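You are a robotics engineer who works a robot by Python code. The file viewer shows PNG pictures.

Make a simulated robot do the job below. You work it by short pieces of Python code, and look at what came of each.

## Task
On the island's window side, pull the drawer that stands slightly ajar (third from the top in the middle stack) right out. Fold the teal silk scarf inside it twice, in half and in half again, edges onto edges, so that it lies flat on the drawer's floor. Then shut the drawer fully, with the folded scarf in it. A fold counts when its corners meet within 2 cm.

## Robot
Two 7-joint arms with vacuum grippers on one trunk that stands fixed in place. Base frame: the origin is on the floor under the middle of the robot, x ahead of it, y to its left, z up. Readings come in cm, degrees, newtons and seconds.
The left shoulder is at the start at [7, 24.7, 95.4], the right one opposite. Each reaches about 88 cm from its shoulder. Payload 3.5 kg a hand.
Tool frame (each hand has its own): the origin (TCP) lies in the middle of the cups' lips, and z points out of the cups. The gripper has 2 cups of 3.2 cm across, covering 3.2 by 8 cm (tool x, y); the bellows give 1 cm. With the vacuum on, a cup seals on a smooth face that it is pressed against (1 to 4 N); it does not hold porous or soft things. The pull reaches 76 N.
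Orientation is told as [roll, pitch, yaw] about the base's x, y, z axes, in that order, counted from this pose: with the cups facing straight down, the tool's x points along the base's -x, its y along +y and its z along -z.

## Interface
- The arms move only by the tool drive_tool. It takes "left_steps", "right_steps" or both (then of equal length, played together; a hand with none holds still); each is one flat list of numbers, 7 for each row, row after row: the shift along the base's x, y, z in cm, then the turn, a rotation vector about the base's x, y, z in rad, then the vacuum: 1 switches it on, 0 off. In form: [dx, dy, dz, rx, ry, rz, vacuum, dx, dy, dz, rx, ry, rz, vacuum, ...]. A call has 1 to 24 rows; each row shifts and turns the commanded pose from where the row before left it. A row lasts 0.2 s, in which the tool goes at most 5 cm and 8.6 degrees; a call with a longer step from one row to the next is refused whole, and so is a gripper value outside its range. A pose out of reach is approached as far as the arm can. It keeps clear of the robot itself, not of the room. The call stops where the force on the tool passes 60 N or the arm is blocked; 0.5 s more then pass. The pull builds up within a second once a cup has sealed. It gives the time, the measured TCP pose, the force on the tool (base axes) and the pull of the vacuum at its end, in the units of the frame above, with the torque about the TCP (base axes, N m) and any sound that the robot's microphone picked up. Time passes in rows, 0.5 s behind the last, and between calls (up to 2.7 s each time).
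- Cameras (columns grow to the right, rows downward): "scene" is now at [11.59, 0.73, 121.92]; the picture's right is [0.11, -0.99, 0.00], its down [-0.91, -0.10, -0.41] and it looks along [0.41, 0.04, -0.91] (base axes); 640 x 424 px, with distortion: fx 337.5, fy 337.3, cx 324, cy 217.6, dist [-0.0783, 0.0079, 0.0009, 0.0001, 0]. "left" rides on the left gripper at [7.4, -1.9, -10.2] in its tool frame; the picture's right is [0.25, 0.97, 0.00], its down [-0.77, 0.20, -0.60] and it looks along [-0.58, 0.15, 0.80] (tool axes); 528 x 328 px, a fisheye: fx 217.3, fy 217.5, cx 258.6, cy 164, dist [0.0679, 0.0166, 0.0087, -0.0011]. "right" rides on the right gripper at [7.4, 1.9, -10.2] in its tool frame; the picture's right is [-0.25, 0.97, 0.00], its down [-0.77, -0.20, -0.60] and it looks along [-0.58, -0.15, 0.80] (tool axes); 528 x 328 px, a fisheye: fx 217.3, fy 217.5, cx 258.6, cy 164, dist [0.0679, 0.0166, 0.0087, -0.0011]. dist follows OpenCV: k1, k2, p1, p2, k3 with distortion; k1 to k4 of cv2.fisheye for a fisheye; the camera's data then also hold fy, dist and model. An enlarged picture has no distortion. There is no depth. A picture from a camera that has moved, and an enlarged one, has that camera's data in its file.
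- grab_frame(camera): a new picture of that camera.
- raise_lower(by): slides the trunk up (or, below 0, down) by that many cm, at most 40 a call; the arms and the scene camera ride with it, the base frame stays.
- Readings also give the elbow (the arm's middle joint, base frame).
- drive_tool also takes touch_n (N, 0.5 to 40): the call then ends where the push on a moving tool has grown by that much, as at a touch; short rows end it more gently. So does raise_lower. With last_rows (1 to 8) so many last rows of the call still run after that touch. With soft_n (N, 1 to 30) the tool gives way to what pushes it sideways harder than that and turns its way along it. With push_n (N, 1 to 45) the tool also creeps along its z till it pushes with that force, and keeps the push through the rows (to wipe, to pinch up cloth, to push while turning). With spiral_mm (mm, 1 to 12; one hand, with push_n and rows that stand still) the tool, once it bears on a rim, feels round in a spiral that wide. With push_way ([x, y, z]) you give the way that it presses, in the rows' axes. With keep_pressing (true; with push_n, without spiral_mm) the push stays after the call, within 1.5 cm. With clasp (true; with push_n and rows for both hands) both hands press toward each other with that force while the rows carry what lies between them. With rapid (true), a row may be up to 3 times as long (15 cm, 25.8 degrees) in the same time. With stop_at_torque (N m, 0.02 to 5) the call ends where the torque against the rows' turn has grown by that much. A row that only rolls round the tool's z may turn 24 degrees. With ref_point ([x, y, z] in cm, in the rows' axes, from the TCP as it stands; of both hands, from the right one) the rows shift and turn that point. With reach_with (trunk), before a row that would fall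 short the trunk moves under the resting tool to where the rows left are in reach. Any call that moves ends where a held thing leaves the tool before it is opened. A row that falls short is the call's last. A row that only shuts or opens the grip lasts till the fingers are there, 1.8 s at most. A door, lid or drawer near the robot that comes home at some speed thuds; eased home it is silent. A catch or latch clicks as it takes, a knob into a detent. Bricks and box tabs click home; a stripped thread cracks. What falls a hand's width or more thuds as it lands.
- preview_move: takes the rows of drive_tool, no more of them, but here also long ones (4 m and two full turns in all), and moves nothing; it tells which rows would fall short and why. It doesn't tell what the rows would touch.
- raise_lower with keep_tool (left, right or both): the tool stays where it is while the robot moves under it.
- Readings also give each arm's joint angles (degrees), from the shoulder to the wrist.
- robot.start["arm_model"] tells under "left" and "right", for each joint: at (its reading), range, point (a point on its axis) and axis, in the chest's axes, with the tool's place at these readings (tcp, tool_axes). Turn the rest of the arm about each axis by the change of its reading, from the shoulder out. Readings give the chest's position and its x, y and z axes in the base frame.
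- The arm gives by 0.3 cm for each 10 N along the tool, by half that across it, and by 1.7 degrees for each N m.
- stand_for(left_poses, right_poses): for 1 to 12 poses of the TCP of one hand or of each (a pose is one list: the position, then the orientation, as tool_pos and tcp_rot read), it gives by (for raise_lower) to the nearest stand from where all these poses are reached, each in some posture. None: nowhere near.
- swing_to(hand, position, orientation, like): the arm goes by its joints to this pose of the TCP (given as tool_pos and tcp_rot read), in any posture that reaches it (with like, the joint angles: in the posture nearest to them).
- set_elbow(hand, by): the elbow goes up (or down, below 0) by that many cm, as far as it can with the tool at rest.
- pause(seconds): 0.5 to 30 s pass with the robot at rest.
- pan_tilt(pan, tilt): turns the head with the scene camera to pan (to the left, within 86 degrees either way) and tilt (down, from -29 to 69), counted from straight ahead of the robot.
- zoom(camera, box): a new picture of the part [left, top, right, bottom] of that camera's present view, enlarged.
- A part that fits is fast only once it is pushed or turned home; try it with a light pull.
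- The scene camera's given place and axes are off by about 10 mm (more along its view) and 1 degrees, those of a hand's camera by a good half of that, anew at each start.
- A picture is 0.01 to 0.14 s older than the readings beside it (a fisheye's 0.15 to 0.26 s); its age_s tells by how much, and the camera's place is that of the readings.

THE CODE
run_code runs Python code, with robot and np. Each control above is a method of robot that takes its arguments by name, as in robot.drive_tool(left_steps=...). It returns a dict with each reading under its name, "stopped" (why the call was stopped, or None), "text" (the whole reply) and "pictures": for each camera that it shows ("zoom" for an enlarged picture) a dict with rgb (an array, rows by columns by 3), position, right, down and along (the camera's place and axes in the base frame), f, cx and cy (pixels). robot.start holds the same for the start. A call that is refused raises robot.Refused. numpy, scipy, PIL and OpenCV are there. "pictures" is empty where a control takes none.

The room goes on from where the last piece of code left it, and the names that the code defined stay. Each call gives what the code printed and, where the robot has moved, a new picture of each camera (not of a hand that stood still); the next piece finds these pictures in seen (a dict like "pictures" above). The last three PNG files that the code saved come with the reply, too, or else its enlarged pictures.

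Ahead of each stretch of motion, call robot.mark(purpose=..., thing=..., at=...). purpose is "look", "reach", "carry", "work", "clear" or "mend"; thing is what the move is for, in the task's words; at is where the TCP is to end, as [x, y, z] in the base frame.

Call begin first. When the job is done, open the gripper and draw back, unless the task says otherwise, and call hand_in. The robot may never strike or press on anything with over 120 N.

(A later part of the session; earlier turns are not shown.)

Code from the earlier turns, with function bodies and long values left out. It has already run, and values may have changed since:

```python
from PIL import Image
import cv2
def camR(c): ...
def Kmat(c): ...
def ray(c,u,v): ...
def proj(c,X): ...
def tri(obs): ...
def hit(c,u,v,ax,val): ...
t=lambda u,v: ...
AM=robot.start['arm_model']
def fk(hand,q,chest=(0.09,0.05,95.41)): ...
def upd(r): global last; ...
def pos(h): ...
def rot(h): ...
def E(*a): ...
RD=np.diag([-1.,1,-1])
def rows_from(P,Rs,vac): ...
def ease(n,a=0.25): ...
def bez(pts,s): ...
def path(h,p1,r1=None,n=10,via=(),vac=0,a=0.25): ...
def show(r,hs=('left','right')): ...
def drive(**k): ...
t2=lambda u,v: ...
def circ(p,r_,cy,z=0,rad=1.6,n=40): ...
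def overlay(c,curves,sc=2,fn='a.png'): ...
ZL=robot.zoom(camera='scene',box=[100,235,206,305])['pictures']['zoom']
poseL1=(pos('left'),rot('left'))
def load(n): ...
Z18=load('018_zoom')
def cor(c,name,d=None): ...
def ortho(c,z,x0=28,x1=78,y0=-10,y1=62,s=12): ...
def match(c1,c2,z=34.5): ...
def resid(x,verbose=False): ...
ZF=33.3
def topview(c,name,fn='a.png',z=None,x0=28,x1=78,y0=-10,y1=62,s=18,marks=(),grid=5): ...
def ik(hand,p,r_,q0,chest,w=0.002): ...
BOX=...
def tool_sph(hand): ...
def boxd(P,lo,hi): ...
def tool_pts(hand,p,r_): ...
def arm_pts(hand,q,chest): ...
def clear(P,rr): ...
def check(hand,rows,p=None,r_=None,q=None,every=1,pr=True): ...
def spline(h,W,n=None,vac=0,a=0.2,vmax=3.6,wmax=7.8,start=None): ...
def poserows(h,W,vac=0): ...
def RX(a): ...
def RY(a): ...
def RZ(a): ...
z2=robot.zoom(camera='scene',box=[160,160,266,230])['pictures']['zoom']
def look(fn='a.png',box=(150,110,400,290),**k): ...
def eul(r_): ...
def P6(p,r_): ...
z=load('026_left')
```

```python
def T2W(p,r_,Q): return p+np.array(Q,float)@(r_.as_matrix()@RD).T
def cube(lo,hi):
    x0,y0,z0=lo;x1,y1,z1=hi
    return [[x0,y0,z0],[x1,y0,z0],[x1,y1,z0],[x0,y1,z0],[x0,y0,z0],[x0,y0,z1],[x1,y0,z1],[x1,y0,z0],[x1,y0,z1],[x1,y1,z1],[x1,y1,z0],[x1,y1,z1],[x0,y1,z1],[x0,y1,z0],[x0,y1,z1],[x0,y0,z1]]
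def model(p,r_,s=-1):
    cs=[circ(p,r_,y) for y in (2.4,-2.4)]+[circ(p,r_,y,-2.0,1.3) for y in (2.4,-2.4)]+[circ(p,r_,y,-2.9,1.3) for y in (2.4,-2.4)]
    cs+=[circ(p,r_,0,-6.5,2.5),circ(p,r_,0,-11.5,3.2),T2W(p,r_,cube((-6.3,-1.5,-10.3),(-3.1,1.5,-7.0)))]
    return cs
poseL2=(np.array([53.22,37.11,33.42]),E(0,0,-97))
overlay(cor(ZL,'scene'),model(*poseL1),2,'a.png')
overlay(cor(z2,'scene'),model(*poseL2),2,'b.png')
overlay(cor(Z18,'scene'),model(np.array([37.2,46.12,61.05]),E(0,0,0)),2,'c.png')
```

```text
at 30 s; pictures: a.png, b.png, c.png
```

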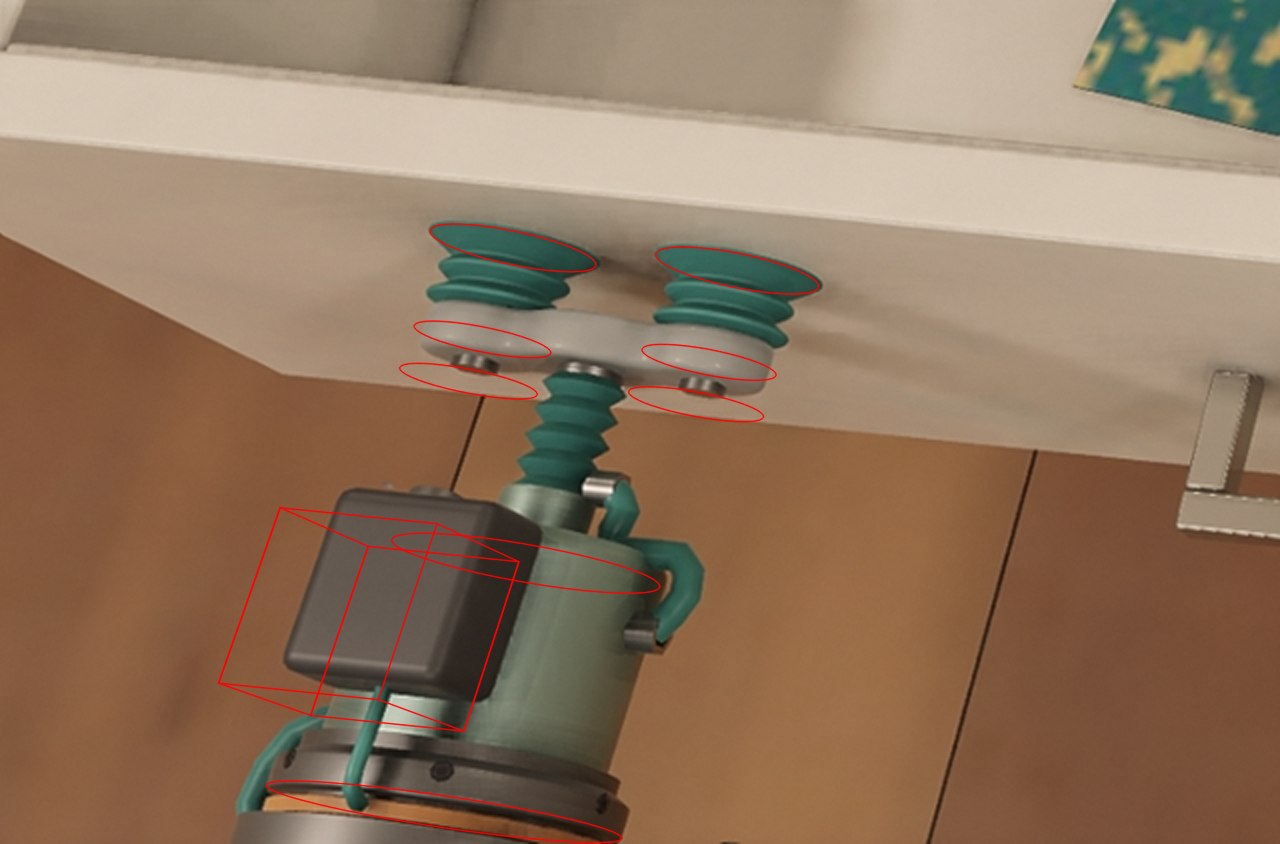

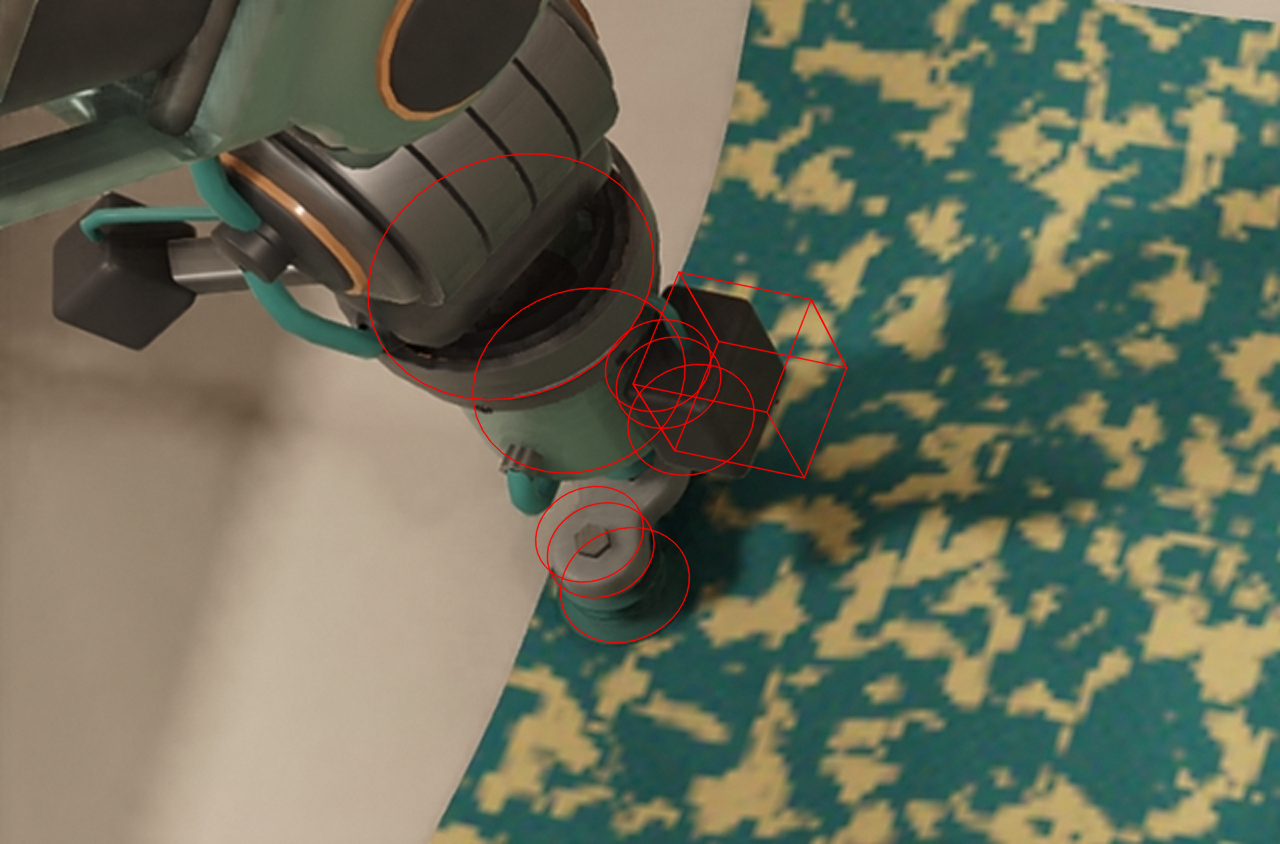

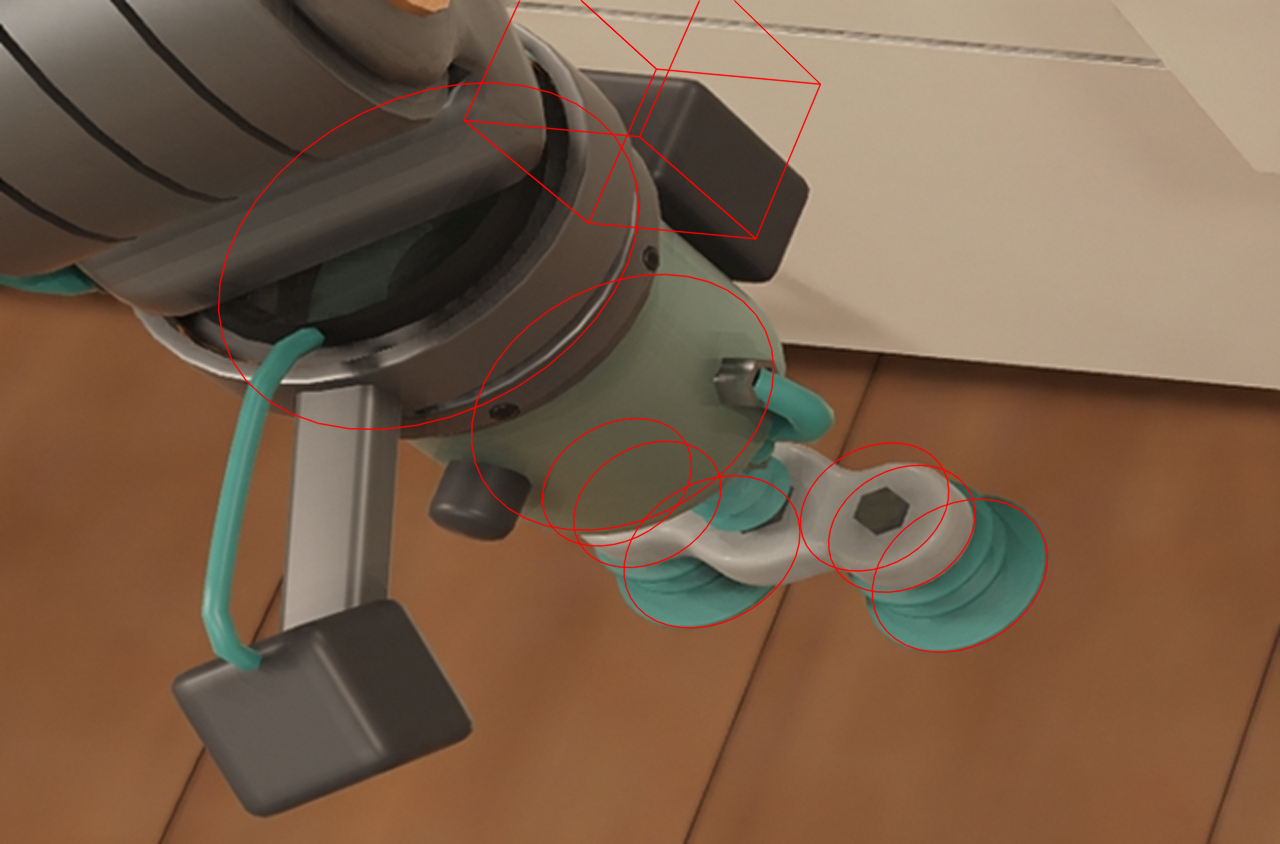

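```python
def tool_sph(hand):
    s=-1 if hand=='left' else 1
    sp=[([0,2.4,-1.2],1.4),([0,-2.4,-1.2],1.4),([0,0,-2.0],1.2),([0,0,-4.5],1.0),([0,0,-8.0],2.4),([0,0,-10.5],2.9),([0,0,-12.5],3.5),([0,0,-16],3.6),([0,0,-19],4.4),
        ([7.9,2.0*s,-11],2.2),([5,1.3*s,-12],1.3),([-3.6,0,-7.8],2.2),([0,-3,-7],1.0)]
    return np.array([a for a,b in sp],float),np.array([b for a,b in sp])
def setdrawer(dx):
    BOX['front']=([31.2+dx,-9.7,32],[34.4+dx,60,51.7]); BOX['back']=([74.9+dx,-8,32],[76+dx,58,49])
setdrawer(2.1)
rng=np.random.default_rng(0)
def sols(hand,p,r_,zc,n=8):
    out=[]; ch=np.array([0.09,0,zc]); lo,hi=np.array(AM[hand]['range']).T
    for k in range(n):
        q0=np.array([rng.uniform(30,110),rng.uniform(-15,40),rng.uniform(0,110),rng.uniform(20,90),rng.uniform(-40,70),rng.uniform(-40,40),rng.uniform(-120,120)])
        q,e=ik(hand,np.array(p,float),r_,q0,ch,w=0.0005)
        out.append((round(e,1),clear(*arm_pts(hand,q,ch)),np.round(q)))
    ok=[o for o in out if o[0]<0.15]
    return (max(ok,key=lambda o:o[1][0]),min(o[1][0] for o in ok)) if ok else min(out,key=lambda o:o[0])
for zc in (82,76,70):
    for p in ([53,16,34.3],[50,16,34.3],[53,25,58],[50,25,34.5],[53,4,35.5]):
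        print(zc,p,sols('right',p,RX(35)*RZ(90),zc,5),clear(*tool_pts('right',np.array(p),RX(35)*RZ(90))))
```

```text
82 [53, 16, 34.3] ((np.float64(0.0), (6.4, 'wallR', 14), array([  71.,   -7.,   63.,   55.,   28.,  -12., -112.])), 5.2) (7.6, 'wallR', 8)
82 [50, 16, 34.3] ((np.float64(0.0), (6.1, 'wallR', 13), array([ 77.,  -7.,  50.,  65.,  16.,  -9., -98.])), 5.7) (7.6, 'wallR', 8)
82 [53, 25, 58] ((np.float64(0.0), (6.2, 'h1', 17), array([113., -23.,  38.,  68.,  -4., -26., -57.])), 6.2) (6.3, 'h1', 8)
82 [50, 25, 34.5] ((np.float64(0.0), (7.0, 'front', 10), array([ 73., -23.,  47.,  44.,  17., -17., -93.])), 6.2) (9.1, 'front', 8)
82 [53, 4, 35.5] ((np.float64(0.0), (-2.1, 'wallR', 17), array([  69.,   14.,   76.,   73.,   37.,   -5., -124.])), -2.1) (-2.0, 'wallR', 8)
76 [53, 16, 34.3] ((np.float64(0.0), (5.5, 'wallR', 10), array([  75.,   -2.,   73.,   65.,   37.,   -7., -112.])), 5.2) (7.6, 'wallR', 8)
76 [50, 16, 34.3] ((np.float64(0.0), (6.0, 'wallR', 13), array([ 83.,  -4.,  57.,  74.,  22.,  -7., -97.])), 6.0) (7.6, 'wallR', 8)
76 [53, 25, 58] ((np.float64(0.0), (6.2, 'h1', 17), array([ 98., -13.,  84.,  63.,  51., -18., -96.])), 6.2) (6.3, 'h1', 8)
76 [50, 25, 34.5] ((np.float64(0.0), (7.4, 'front', 10), array([ 87., -23.,  40.,  58.,   9., -16., -77.])), 7.0) (9.1, 'front', 8)
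76 [53, 4, 35.5] ((np.float64(0.0), (-2.1, 'wallR', 17), array([ 92.,   8.,  44.,  85.,  10., -12., -97.])), -2.1) (-2.0, 'wallR', 8)
70 [53, 16, 34.3] ((np.float64(0.0), (5.8, 'wallR', 10), array([ 90.,  -3.,  59.,  74.,  25., -12., -94.])), 5.1) (7.6, 'wallR', 8)
70 [50, 16, 34.3] ((np.float64(0.0), (5.7, 'wallR', 10), array([ 90.,  -1.,  61.,  81.,  26.,  -7., -93.])), 4.8) (7.6, 'wallR', 8)
70 [53, 25, 58] ((np.float64(0.0), (6.2, 'h1', 17), array([125., -19.,  46.,  70.,  -0., -35., -54.])), 6.2) (6.3, 'h1', 8)
70 [50, 25, 34.5] ((np.float64(0.0), (7.4, 'front', 10), array([ 98., -23.,  39.,  66.,   4., -16., -69.])), 5.4) (9.1, 'front', 8)
70 [53, 4, 35.5] ((np.float64(0.0), (-2.1, 'wallR', 17), array([104.,   5.,  36.,  91.,   2., -13., -86.])), -2.1) (-2.0, 'wallR', 8)
at 30 s; pictures: none, as the robot has not moved
```

```python
robot.mark(purpose='work',thing='the teal silk scarf: square it up in the drawer',at=[51.2,37.3,33.1])
r=drive(left_steps=[-0.3,0,0,0,0,0,0]+[-0.4,0,0,0,0,0,0]*4+[-0.3,0,0,0,0,0,0],push_n=6)
Z3=look()
```

```text
t 31.7 stopped None chest [0.08, -0.04, 95.48] []
  left [51.14, 37.17, 32.82] [-0.1, 0.1, -96.9] F [1.4, -0.1, 3.1] T [-0.01, 0.03, -0.02] pull 0.1 q [61.2, 31.2, 61.1, 52.0, 40.7, -4.1, -157.5] el [34.15, 40.98, 78.64]
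at 32 s; pictures: scene, left, a.png
```

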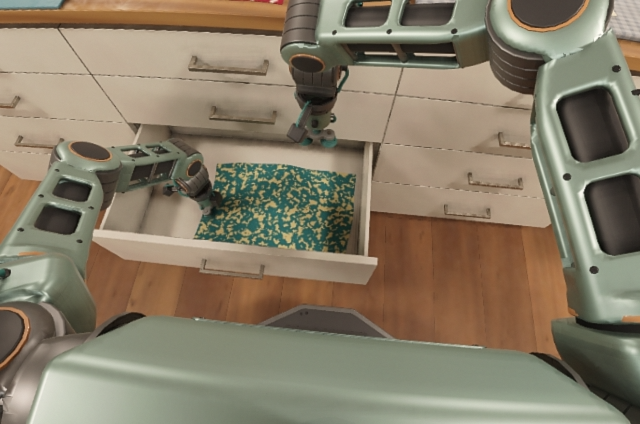

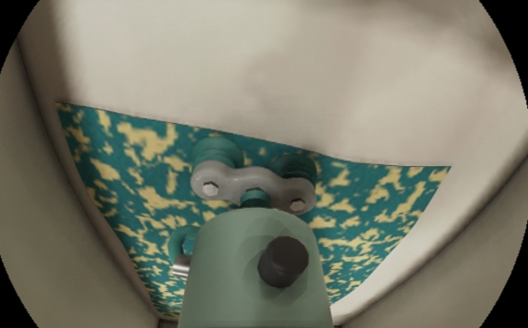

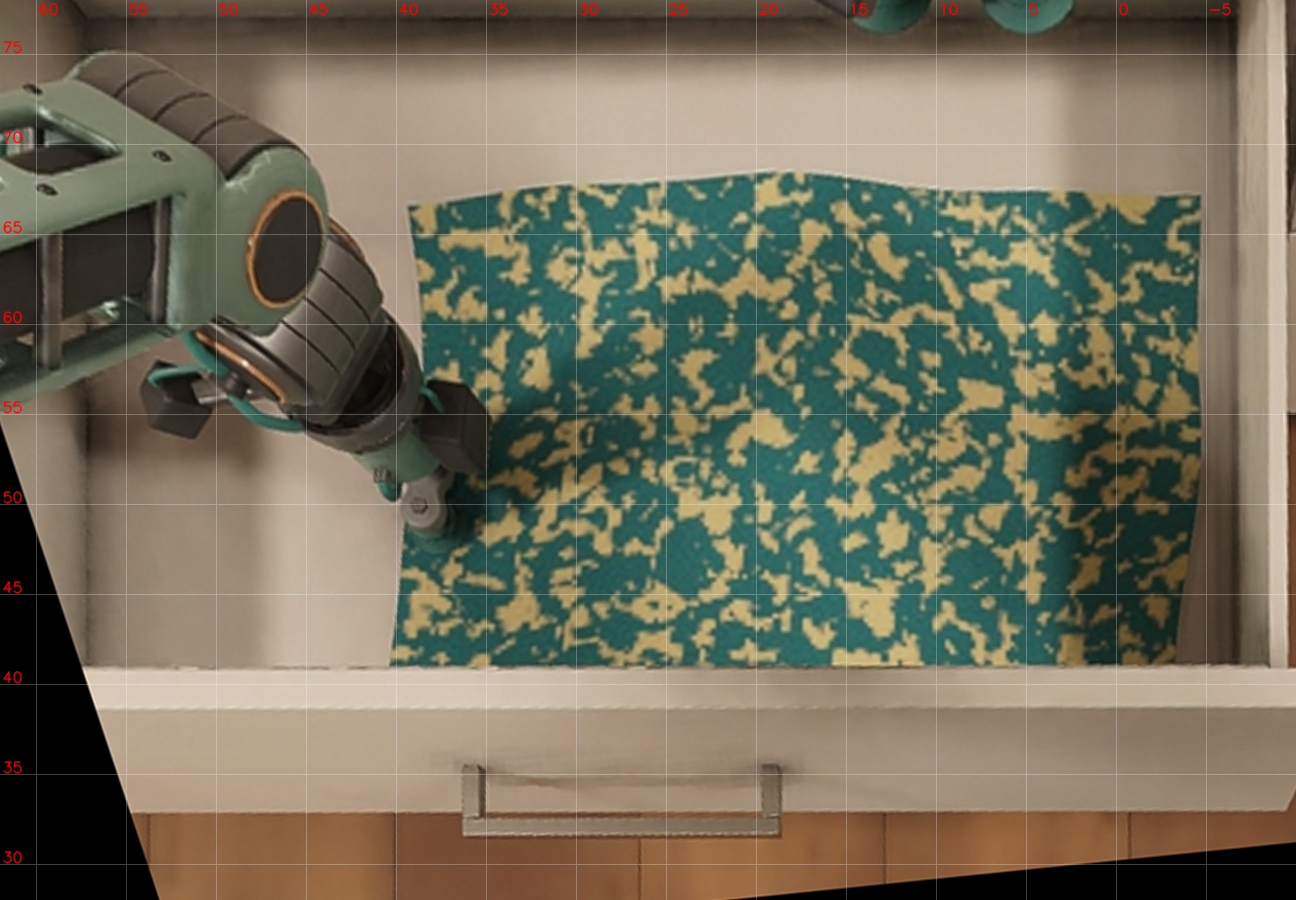

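```python
robot.mark(purpose='mend',thing='the drawer: ease it back out to its stop',at=[38.4,38,46])
rows=path('left',[41.5,38,46],RZ(-90),n=9,via=[[51,37.3,42]])
check('left',rows,every=2)
r=drive(left_steps=rows)
r=drive(left_steps=[-0.45,0,0,0,0,0,0]*9,touch_n=10)
```

```text
1 [51.12 37.18 33.42] err0.0 tool (9.7, 'wallL', 9) arm (8.4, 'h2', 13) [  62.   32.   61.   54.   41.   -3. -157.]
3 [50.34 37.29 37.53] err0.0 tool (9.4, 'h2', 8) arm (9.1, 'h2', 14) [  67.   39.   63.   67.   45.    2. -153.]
5 [47.89 37.51 41.66] err0.0 tool (7.4, 'front', 12) arm (10.0, 'front', 17) [  71.   46.   64.   80.   49.    7. -148.]
7 [43.84 37.83 44.86] err0.0 tool (3.3, 'front', 12) arm (9.7, 'front', 17) [  74.   54.   64.   94.   51.   12. -142.]
9 [41.5 38.  46. ] err0.0 tool (1.2, 'front', 1) arm (9.7, 'front', 17) [  75.   57.   64.  100.   52.   14. -140.]
t 33.9 stopped None chest [0.05, 0.0, 95.4] []
  left [41.6, 38.16, 45.81] [0.3, 0.3, -90.0] F [-0.4, -1.0, 0.3] T [-0.01, -0.02, -0.01] pull 0.1 q [78.5, 55.7, 57.7, 100.1, 49.4, 13.4, -138.7] el [28.36, 52.72, 89.32]
t 36.1 stopped None chest [0.1, 0.07, 95.63] []
  left [37.55, 38.07, 45.82] [0.3, 0.3, -90.0] F [3.2, 0.0, 0.9] T [-0.02, 0.0, 0.0] pull 0.1 q [76.2, 59.9, 58.0, 106.3, 48.6, 18.3, -138.4] el [26.02, 54.36, 89.45]
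at 36 s; pictures: scene, left
```

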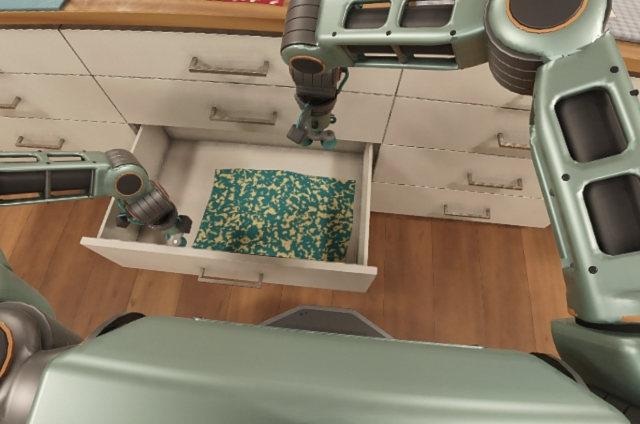

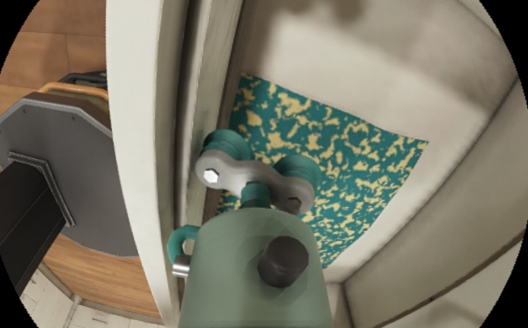

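```python
setdrawer(0)
Z4=look()
L4=robot.grab_frame(camera='left')['pictures']['left']
topview(L4,'left','b.png')
```

```text
at 36 s; pictures: a.png, b.png
```

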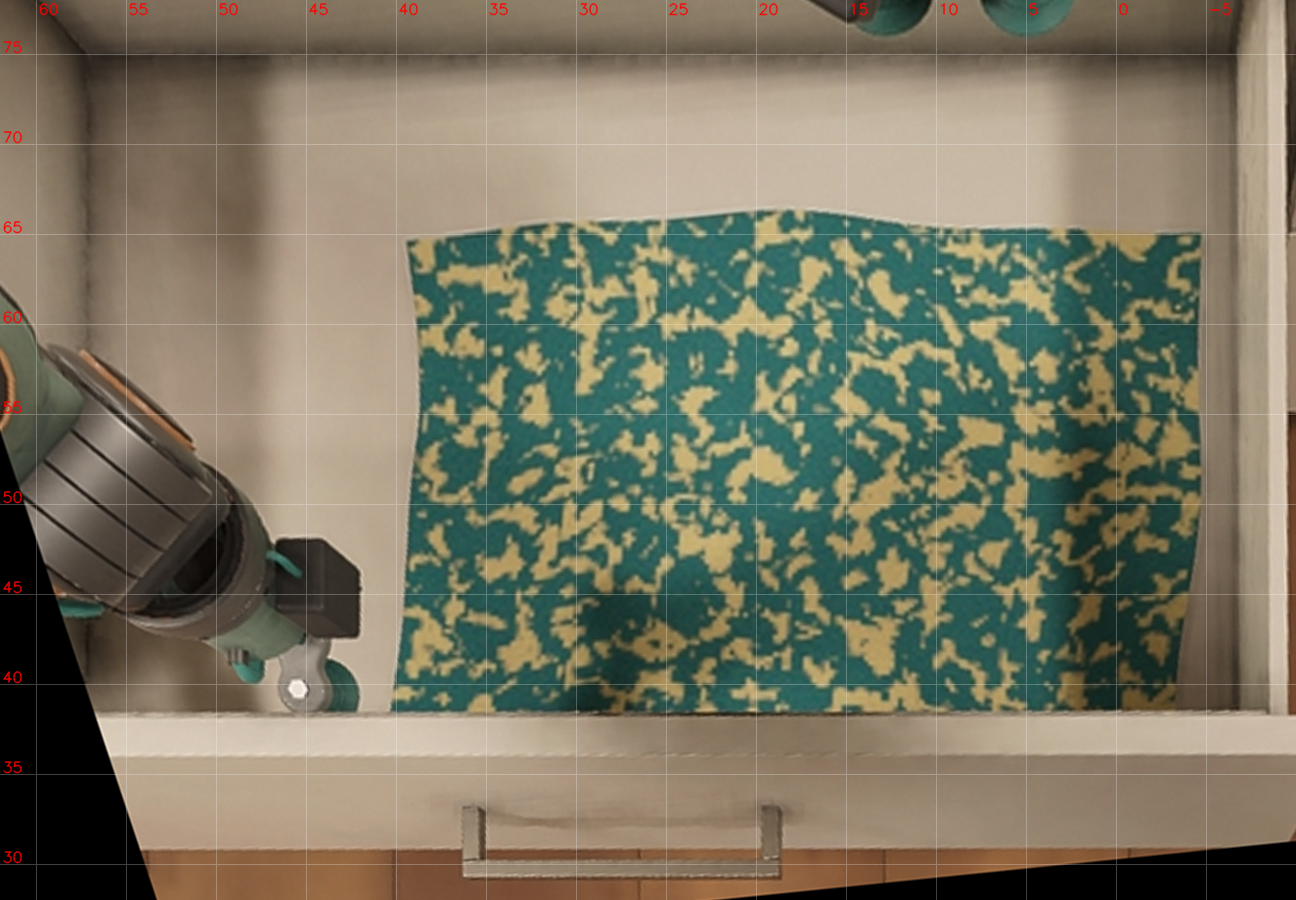

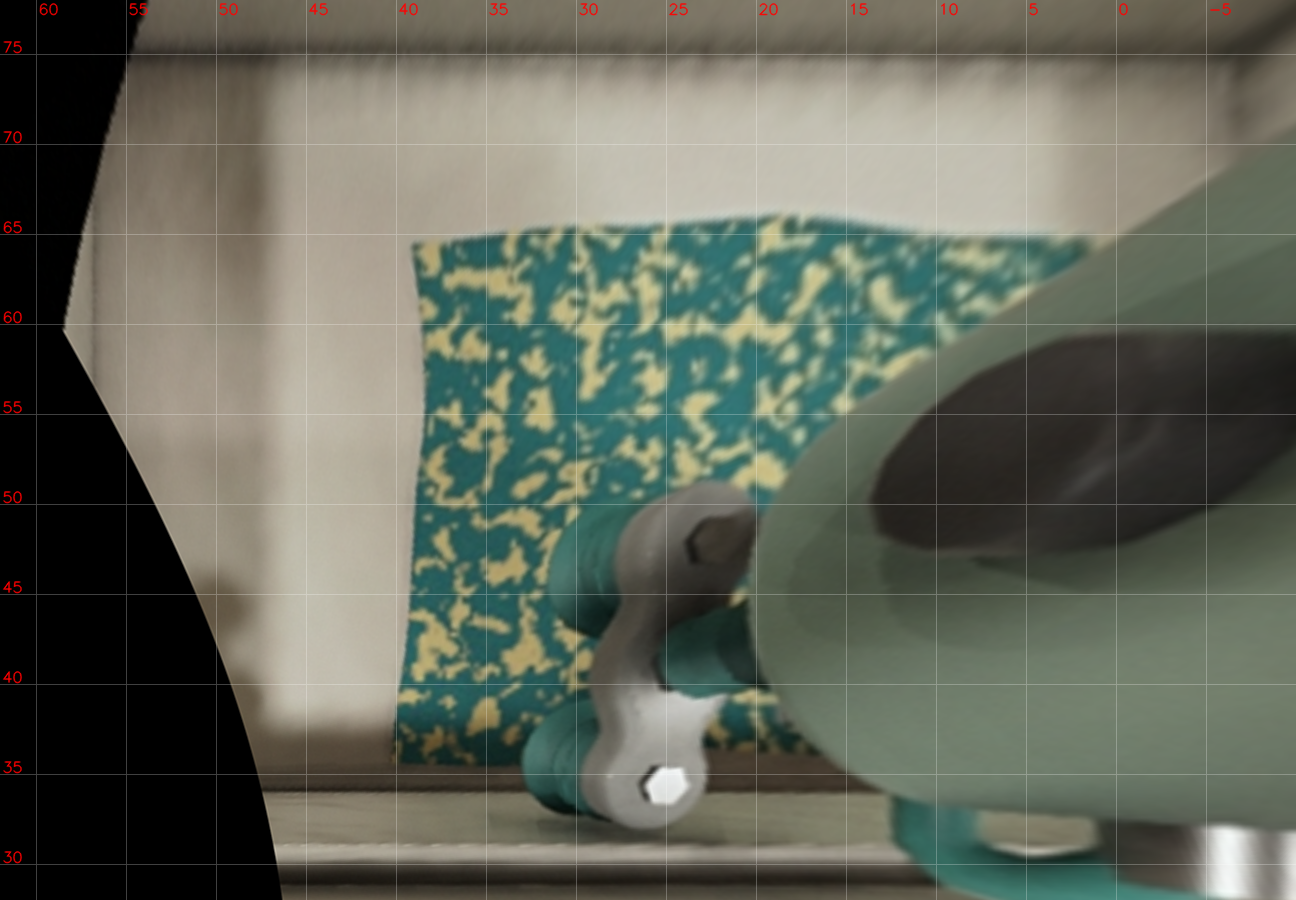

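```python
REF,_=ortho(cor(Z4,'scene'),ZF,33,68,-7,43,12)
ZC=33.4
def pinch(c,phi,half,thL=35,thR=35,dz=0.0):
    """c: point on the floor under the pinch; half: horizontal distance of each TCP from c; phi: yaw of the pair"""
    c=np.array(c,float); e=RZ(phi).apply([0,1,0])
    return ((c+e*half+[0,0,1.6*np.sin(np.radians(thL))+dz],RZ(phi)*RX(-thL)*RZ(-90)),(c-e*half+[0,0,1.6*np.sin(np.radians(thR))],RZ(phi)*RX(thR)*RZ(90)))
C0=np.array([50.4,17.8,ZC]); PHI=-1.5
(pl,rl),(pr,rr_)=pinch(C0+[0,0,17.5],PHI,5.2)
rowsL=path('left',pl,rl,n=17,via=[[47,36,50]]); rowsR=path('right',pr,rr_,n=17,via=[[51,8,58]])
check('left',rowsL,every=4); check('right',rowsR,every=4)
print(robot.preview_move(left_steps=rowsL,right_steps=rowsR)['text'])
robot.mark(purpose='reach',thing='the teal silk scarf: both sides of its centre line',at=[50.4,17.8,34.3])
r=drive(left_steps=rowsL,right_steps=rowsR)
```

```text
1 [37.73 38.03 45.9 ] err0.0 tool (-0.5, 'front', 1) arm (9.1, 'front', 17) [  76.   60.   58.  106.   49.   18. -138.]
5 [41.52 36.58 47.59] err0.0 tool (3.3, 'front', 1) arm (11.8, 'front', 17) [  78.   60.   61.  102.   47.    7. -142.]
9 [46.03 32.65 49.64] err0.0 tool (7.8, 'front', 1) arm (14.2, 'h1', 15) [  79.   56.   65.   95.   44.   -6. -144.]
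13 [49.36 26.6  51.23] err0.0 tool (10.4, 'h2', 6) arm (10.4, 'h1', 16) [  77.   52.   69.   91.   40.  -15. -142.]
17 [50.54 23.   51.82] err0.0 tool (9.1, 'h2', 6) arm (9.0, 'h1', 15) [  75.   49.   71.   89.   38.  -19. -141.]
1 [52.37  5.7  68.49] err0.0 tool (6.3, 'top', 8) arm (6.2, 'top', 17) [106.  -8.  62.  78.  63. -22.  -4.]
5 [51.8   6.83 64.09] err0.0 tool (8.7, 'top', 8) arm (8.6, 'top', 17) [103.  -6.  59.  85.  52. -11. -17.]
9 [51.08  8.84 58.47] err0.0 tool (11.8, 'cab', 11) arm (11.1, 'top', 13) [ 98.  -3.  52.  88.  33.  -1. -43.]
13 [50.5  11.29 53.74] err0.0 tool (10.2, 'wallR', 9) arm (11.9, 'top', 10) [ 92.  -4.  44.  83.  14.  -2. -74.]
17 [50.26 12.6  51.82] err0.0 tool (7.9, 'wallR', 9) arm (11.9, 'cab', 17) [ 88.  -5.  41.  78.   6.  -7. -87.]
every row is in reach
t 39.9 stopped None chest [0.05, -0.03, 95.57] []
  left [50.54, 22.78, 51.89] [-0.2, -35.2, -91.6] F [0.1, -0.2, -0.1] T [-0.01, 0.0, 0.06] pull 0.0 q [75.6, 48.6, 70.0, 88.6, 37.2, -19.2, -140.4] el [31.57, 49.5, 88.2]
  right [50.33, 12.57, 51.68] [-0.1, -35.1, 88.5] F [-0.4, 0.2, 0.0] T [0.03, 0.0, 0.02] pull 0.0 q [88.3, -5.3, 40.6, 77.4, 5.6, -7.1, -86.5] el [42.13, -19.7, 92.78]
at 40 s; pictures: scene, right, left
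```

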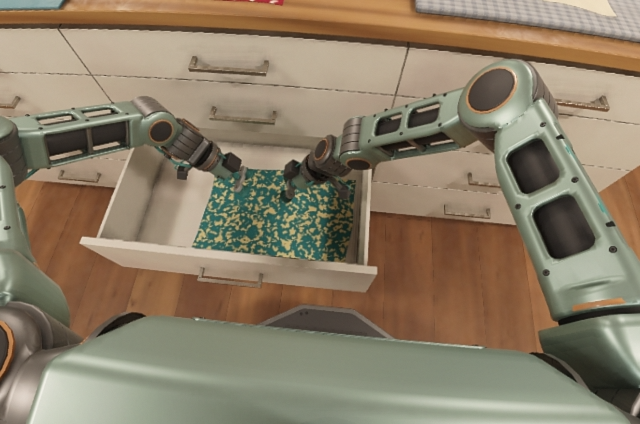

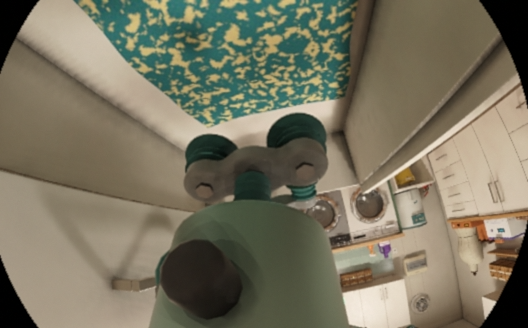

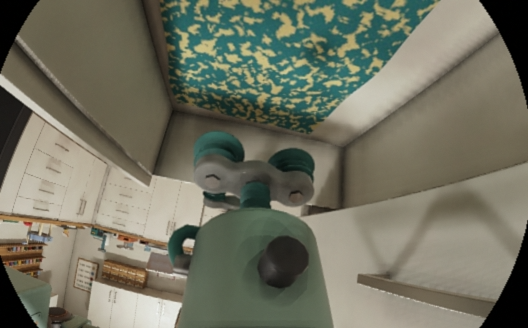

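```python
r=upd(robot.raise_lower(by=-15)); show(r)
def zs(box=(170,130,370,290)): return robot.zoom(camera='scene',box=list(box))['pictures']['zoom']
```

```text
t 42.5 stopped None chest [-0.04, 0.04, 80.66] []
  left [50.65, 22.9, 36.92] [-0.2, -35.2, -91.6] F [0.0, -1.2, 0.3] T [0.04, -0.01, 0.01] pull 0.1 q [75.0, 48.9, 71.2, 88.6, 38.0, -19.0, -140.9] el [31.53, 49.78, 73.19]
  right [50.36, 12.72, 36.79] [0.0, -35.1, 88.4] F [0.5, 0.4, -0.7] T [0.02, -0.01, 0.03] pull 0.1 q [88.1, -5.1, 41.3, 77.4, 6.4, -7.1, -87.0] el [42.22, -19.52, 76.64]
at 43 s; pictures: scene, right, left
```

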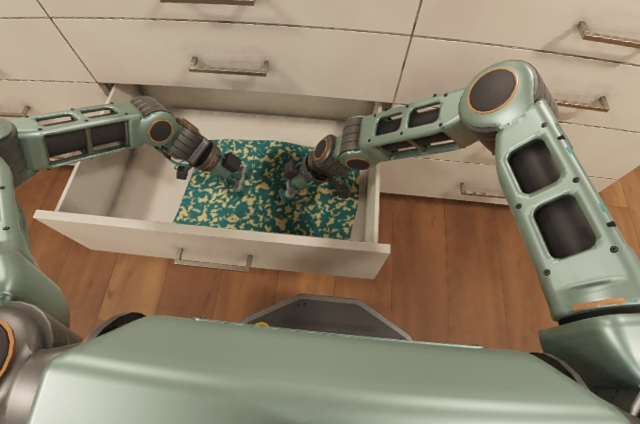

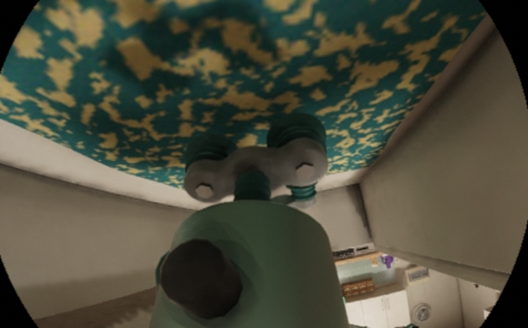

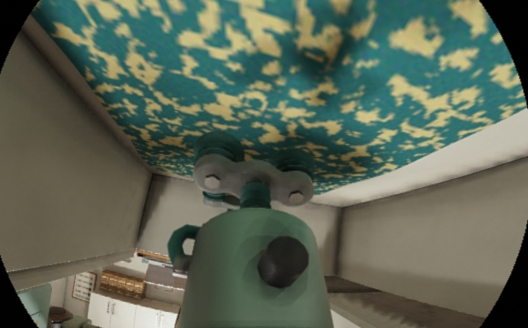

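```python
CMD={h:(pos(h),rot(h)) for h in ('left','right')}
def go(WL=None,WR=None,n=8,a=0.25,dry=False,vac=0,**k):
    kw={}
    for h,W in (('left',WL),('right',WR)):
        if W is None: continue
        if isinstance(W,tuple): W=[W]
        rows=spline(h,W,n=n,a=a,vac=vac,start=CMD[h]); kw[h+'_steps']=rows
        if dry: print(h); check(h,rows,p=CMD[h][0],r_=CMD[h][1],every=max(1,n//6))
    if dry: print(robot.preview_move(**kw)['text']); return
    r=drive(**kw,**k)
    for h,W in (('left',WL),('right',WR)):
        if W is None: continue
        if isinstance(W,tuple): W=[W]
        CMD[h]=(np.array(W[-1][0],float),W[-1][1]) if not r['stopped'] else (pos(h),rot(h))
    return r
r=go(*pinch(C0+[0,0,-0.4],PHI,5.2),n=6)
robot.mark(purpose='work',thing='the teal silk scarf: pinch up its centre line for the first fold',at=[50.4,17.8,34.0])
r=go(*pinch(C0+[0,0,-0.4],PHI,2.0),n=10)
z=zs((200,135,340,240))
```

```text
t 44.1 stopped None chest [-0.08, 0.04, 80.67] []
  left [50.37, 23.08, 33.95] [-0.2, -35.3, -91.3] F [-0.7, -1.3, 2.4] T [0.06, 0.04, -0.01] pull 0.1 q [72.0, 46.8, 69.8, 84.8, 34.7, -19.3, -142.0] el [32.12, 48.51, 71.34]
  right [50.24, 12.53, 33.99] [0.0, -34.8, 88.5] F [1.0, -0.3, 2.8] T [-0.02, 0.03, 0.0] pull 0.1 q [84.6, -6.4, 39.5, 73.3, 5.2, -7.6, -88.1] el [42.08, -18.6, 75.01]
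t 46.2 stopped None chest [-0.06, 0.04, 80.66] []
  left [50.37, 19.93, 33.93] [-0.2, -35.2, -91.3] F [0.0, 1.6, 1.6] T [-0.03, -0.01, 0.02] pull 0.1 q [72.0, 44.3, 69.9, 86.4, 33.9, -16.5, -139.0] el [33.03, 47.65, 71.09]
  right [50.24, 15.79, 33.92] [-0.1, -34.7, 88.4] F [0.6, -1.3, 1.5] T [-0.03, -0.01, 0.01] pull 0.0 q [83.2, -10.7, 40.1, 68.2, 6.6, -9.1, -86.2] el [41.15, -16.4, 74.11]
at 46 s; pictures: scene, right, left, 123_zoom.png
```

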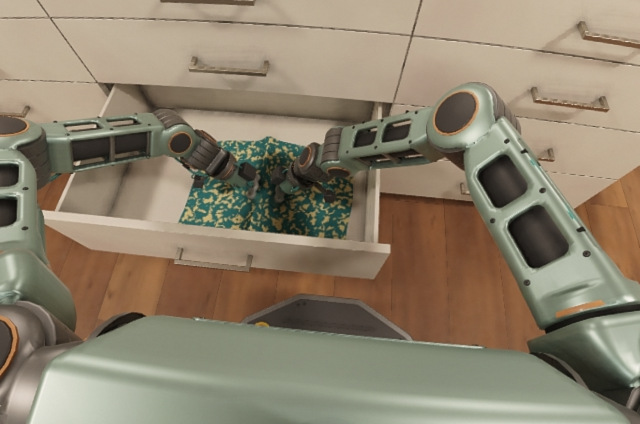

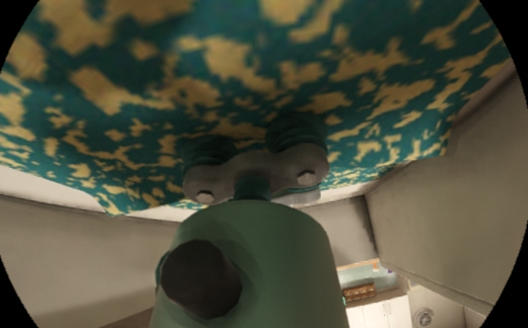

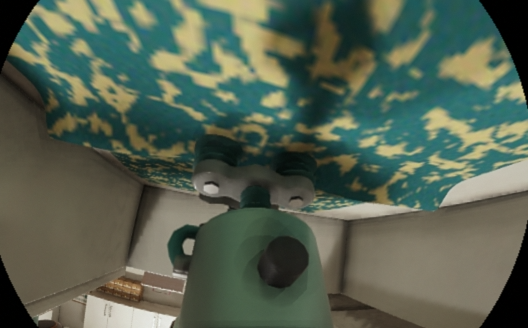

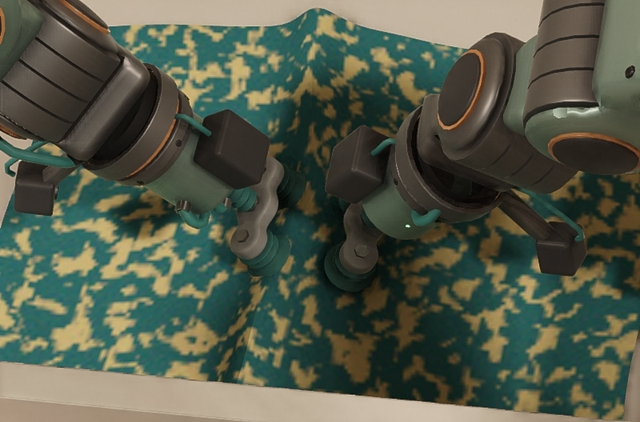

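```python
Z5=look(box=(140,120,390,280))
z=zs((222,150,322,216)); Image.fromarray(z['rgb']).resize((1280,844),Image.LANCZOS).save('b.png')
z=robot.zoom(camera='left',box=[30,80,470,260])['pictures']['zoom']; Image.fromarray(z['rgb']).resize((1056,1056),Image.LANCZOS).save('c.png')
```

```text
at 46 s; pictures: a.png, b.png, c.png
```

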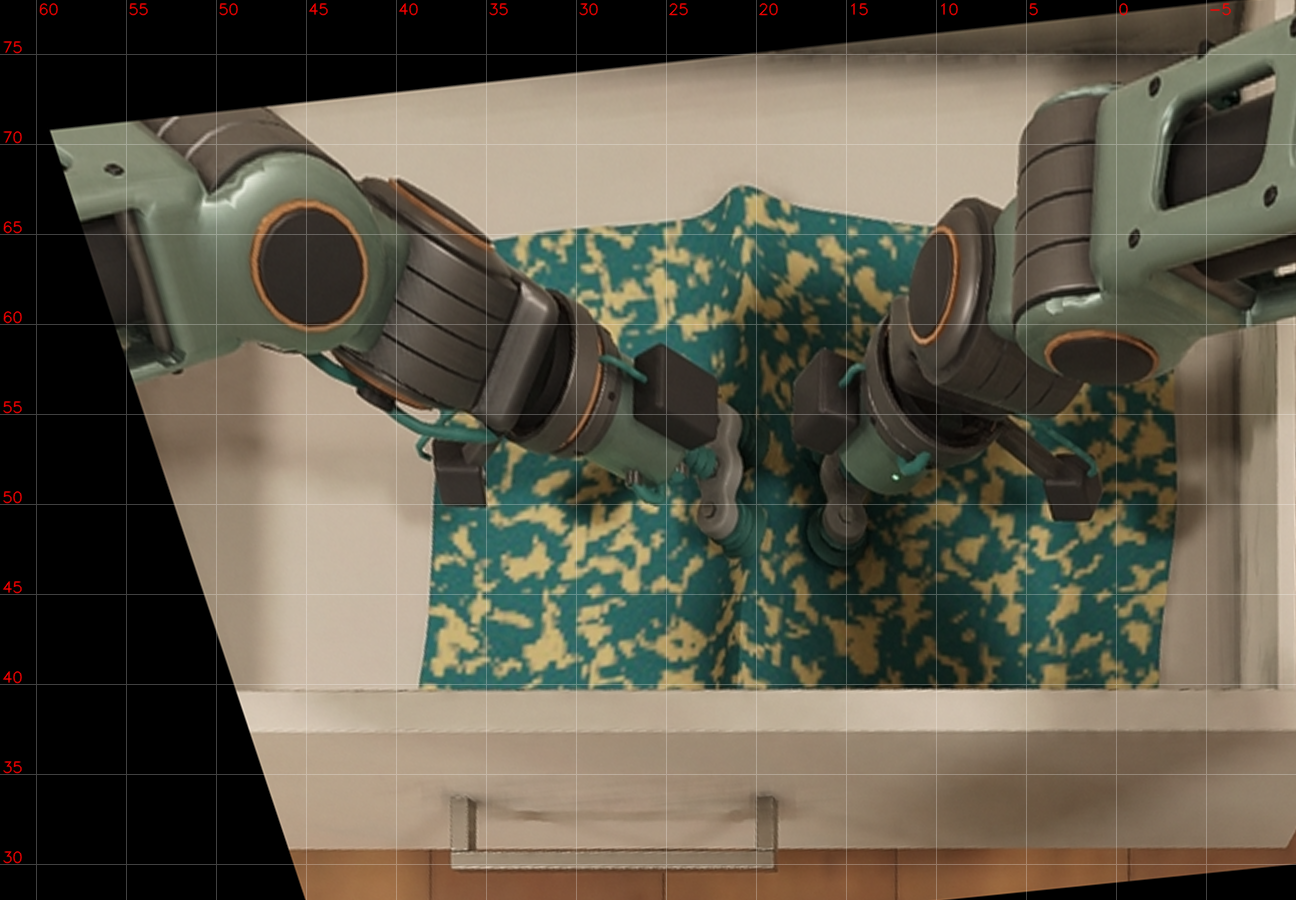

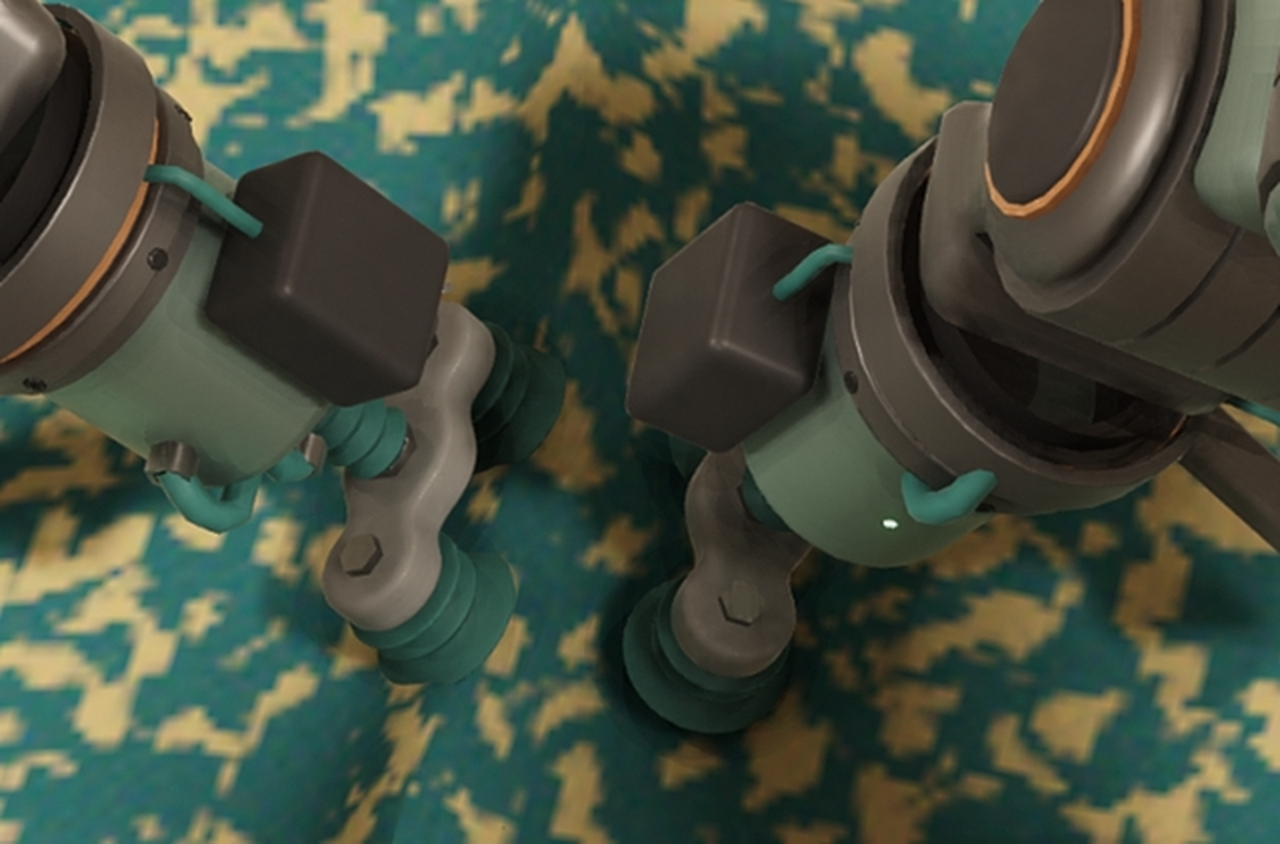

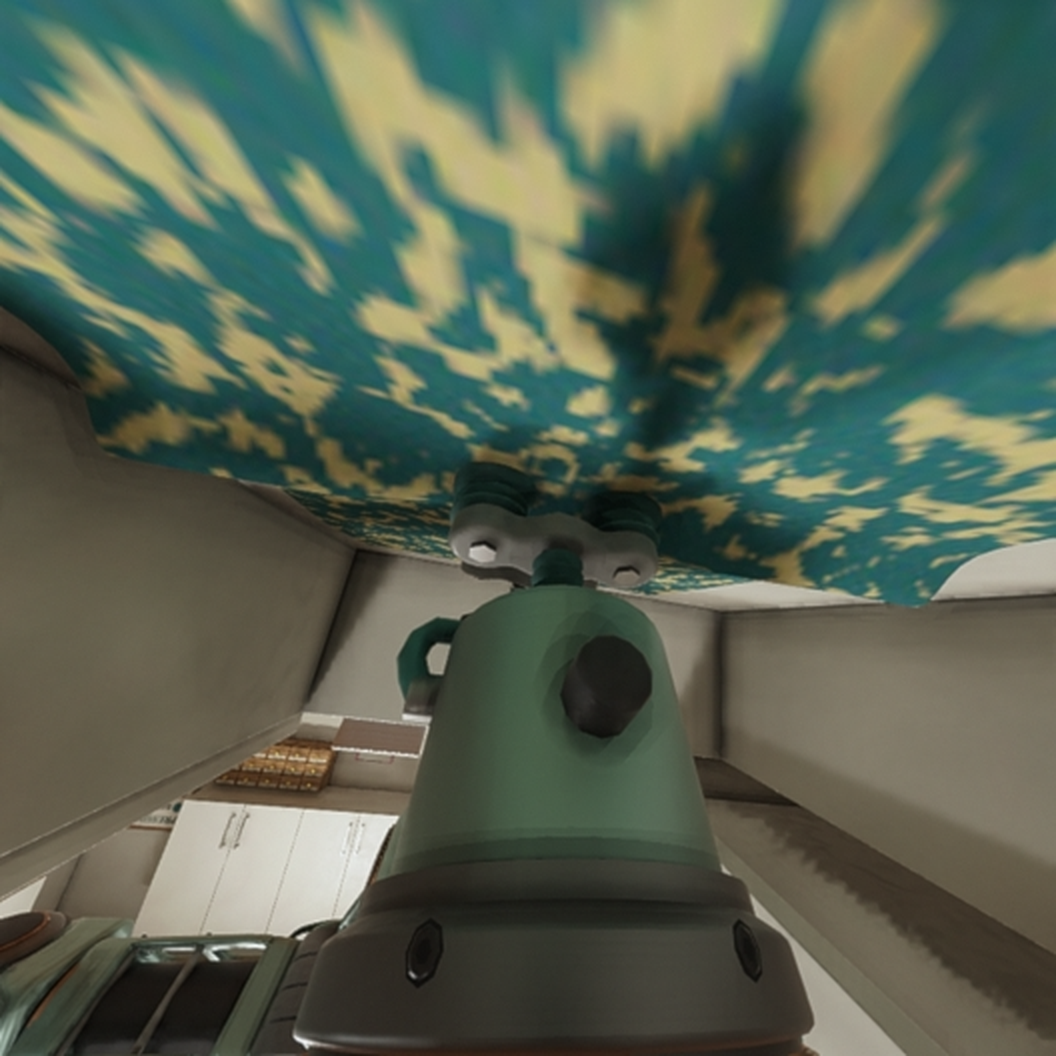

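```python
def matpts(c,name,z=ZF,ratio=0.75,mirror=False,reg=(33,72,-7,50)):
    s=12; im,_=ortho(cor(c,name),z,*reg,s); sift=cv2.SIFT_create(contrastThreshold=0.02)
    f=lambda I:cv2.normalize(cv2.GaussianBlur(I[...,0].astype(np.float32)/(I[...,1].astype(np.float32)+8),(0,0),1).clip(0.2,1.2),None,0,255,cv2.NORM_MINMAX).astype(np.uint8)
    Rf=REF[:,::-1].copy() if mirror else REF
    ka,da=sift.detectAndCompute(f(im),None); kb,db=sift.detectAndCompute(f(Rf),None)
    ms=[m for m,n in cv2.BFMatcher().knnMatch(da,db,k=2) if m.distance<ratio*n.distance]
    A=np.array([ka[m.queryIdx].pt for m in ms]); B=np.array([kb[m.trainIdx].pt for m in ms])
    if mirror: B[:,0]=REF.shape[1]-1-B[:,0]
    return np.stack([reg[1]-(A[:,1]+.5)/s,reg[3]-(A[:,0]+.5)/s],1),np.stack([68-(B[:,1]+.5)/s,43-(B[:,0]+.5)/s],1)
A,B=matpts(Z5,'scene'); d=A-B; ok=np.linalg.norm(d,axis=1)<5
for lo in range(-5,40,2):
    m=ok&(B[:,1]>=lo)&(B[:,1]<lo+2)
    print(lo,[ (np.round(np.median(d[m&k],0),2).tolist() if (m&k).sum() else None) for k in (B[:,0]<45,(B[:,0]>=45)&(B[:,0]<56),B[:,0]>=56)])
def model(p,r_,ret=0):
    return [circ(p,r_,y,-ret) for y in (2.4,-2.4)]+[circ(p,r_,y,-2.3-ret,1.25) for y in (2.4,-2.4)]+[T2W(p,r_,cube((-5,-1.5,-9.5),(-2.4,1.5,-6.1)))]
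z=zs((222,150,322,216))
overlay(cor(z,'scene'),model(pos('left'),rot('left'))+model(pos('right'),rot('right')),2,'a.png')
z=robot.zoom(camera='left',box=[170,100,350,220])['pictures']['zoom']
overlay(cor(z,'left'),model(pos('left'),rot('left'))[:4],2,'b.png')
z=robot.zoom(camera='right',box=[170,90,350,210])['pictures']['zoom']
overlay(cor(z,'right'),model(pos('right'),rot('right'))[:4],2,'c.png')
```

```text
-5 [[0.66, 1.0], [0.21, 1.32], None]
-3 [[0.57, 1.07], [0.34, 1.26], None]
-1 [[0.51, 1.05], [0.37, 1.24], None]
1 [[0.42, 1.08], [0.34, 1.25], None]
3 [[0.37, 1.06], [0.28, 1.27], None]
5 [[0.28, 1.11], [0.19, 1.31], None]
7 [[0.19, 1.17], [0.17, 1.31], None]
9 [[0.15, 1.03], [0.14, 1.34], [0.11, 0.87]]
11 [[0.08, 1.04], [0.1, 1.3], None]
13 [[0.03, 0.82], None, [0.16, 0.75]]
15 [[-0.02, 0.67], [0.16, 0.53], [0.21, 0.74]]
17 [[0.18, 0.53], [0.25, 0.26], [0.45, 0.73]]
19 [[0.66, 0.31], None, [1.17, 0.23]]
21 [[0.45, -0.73], None, [0.4, -0.67]]
23 [None, [-0.02, -1.62], [0.07, -1.04]]
25 [[0.05, -1.34], [-0.06, -1.62], [-0.09, -1.01]]
27 [[0.05, -1.34], [-0.06, -1.58], [-0.21, -1.05]]
29 [[0.03, -1.44], [-0.01, -1.54], [-0.29, -0.98]]
31 [[0.06, -1.46], [-0.06, -1.53], [-0.36, -0.96]]
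33 [[0.07, -1.46], [0.01, -1.46], [-0.4, -0.97]]
35 [[0.09, -1.43], [0.03, -1.41], None]
37 [[0.09, -1.41], [-0.01, -1.38], None]
39 [[0.05, -1.38], [0.07, -1.48], None]
at 46 s; pictures: a.png, b.png, c.png
```

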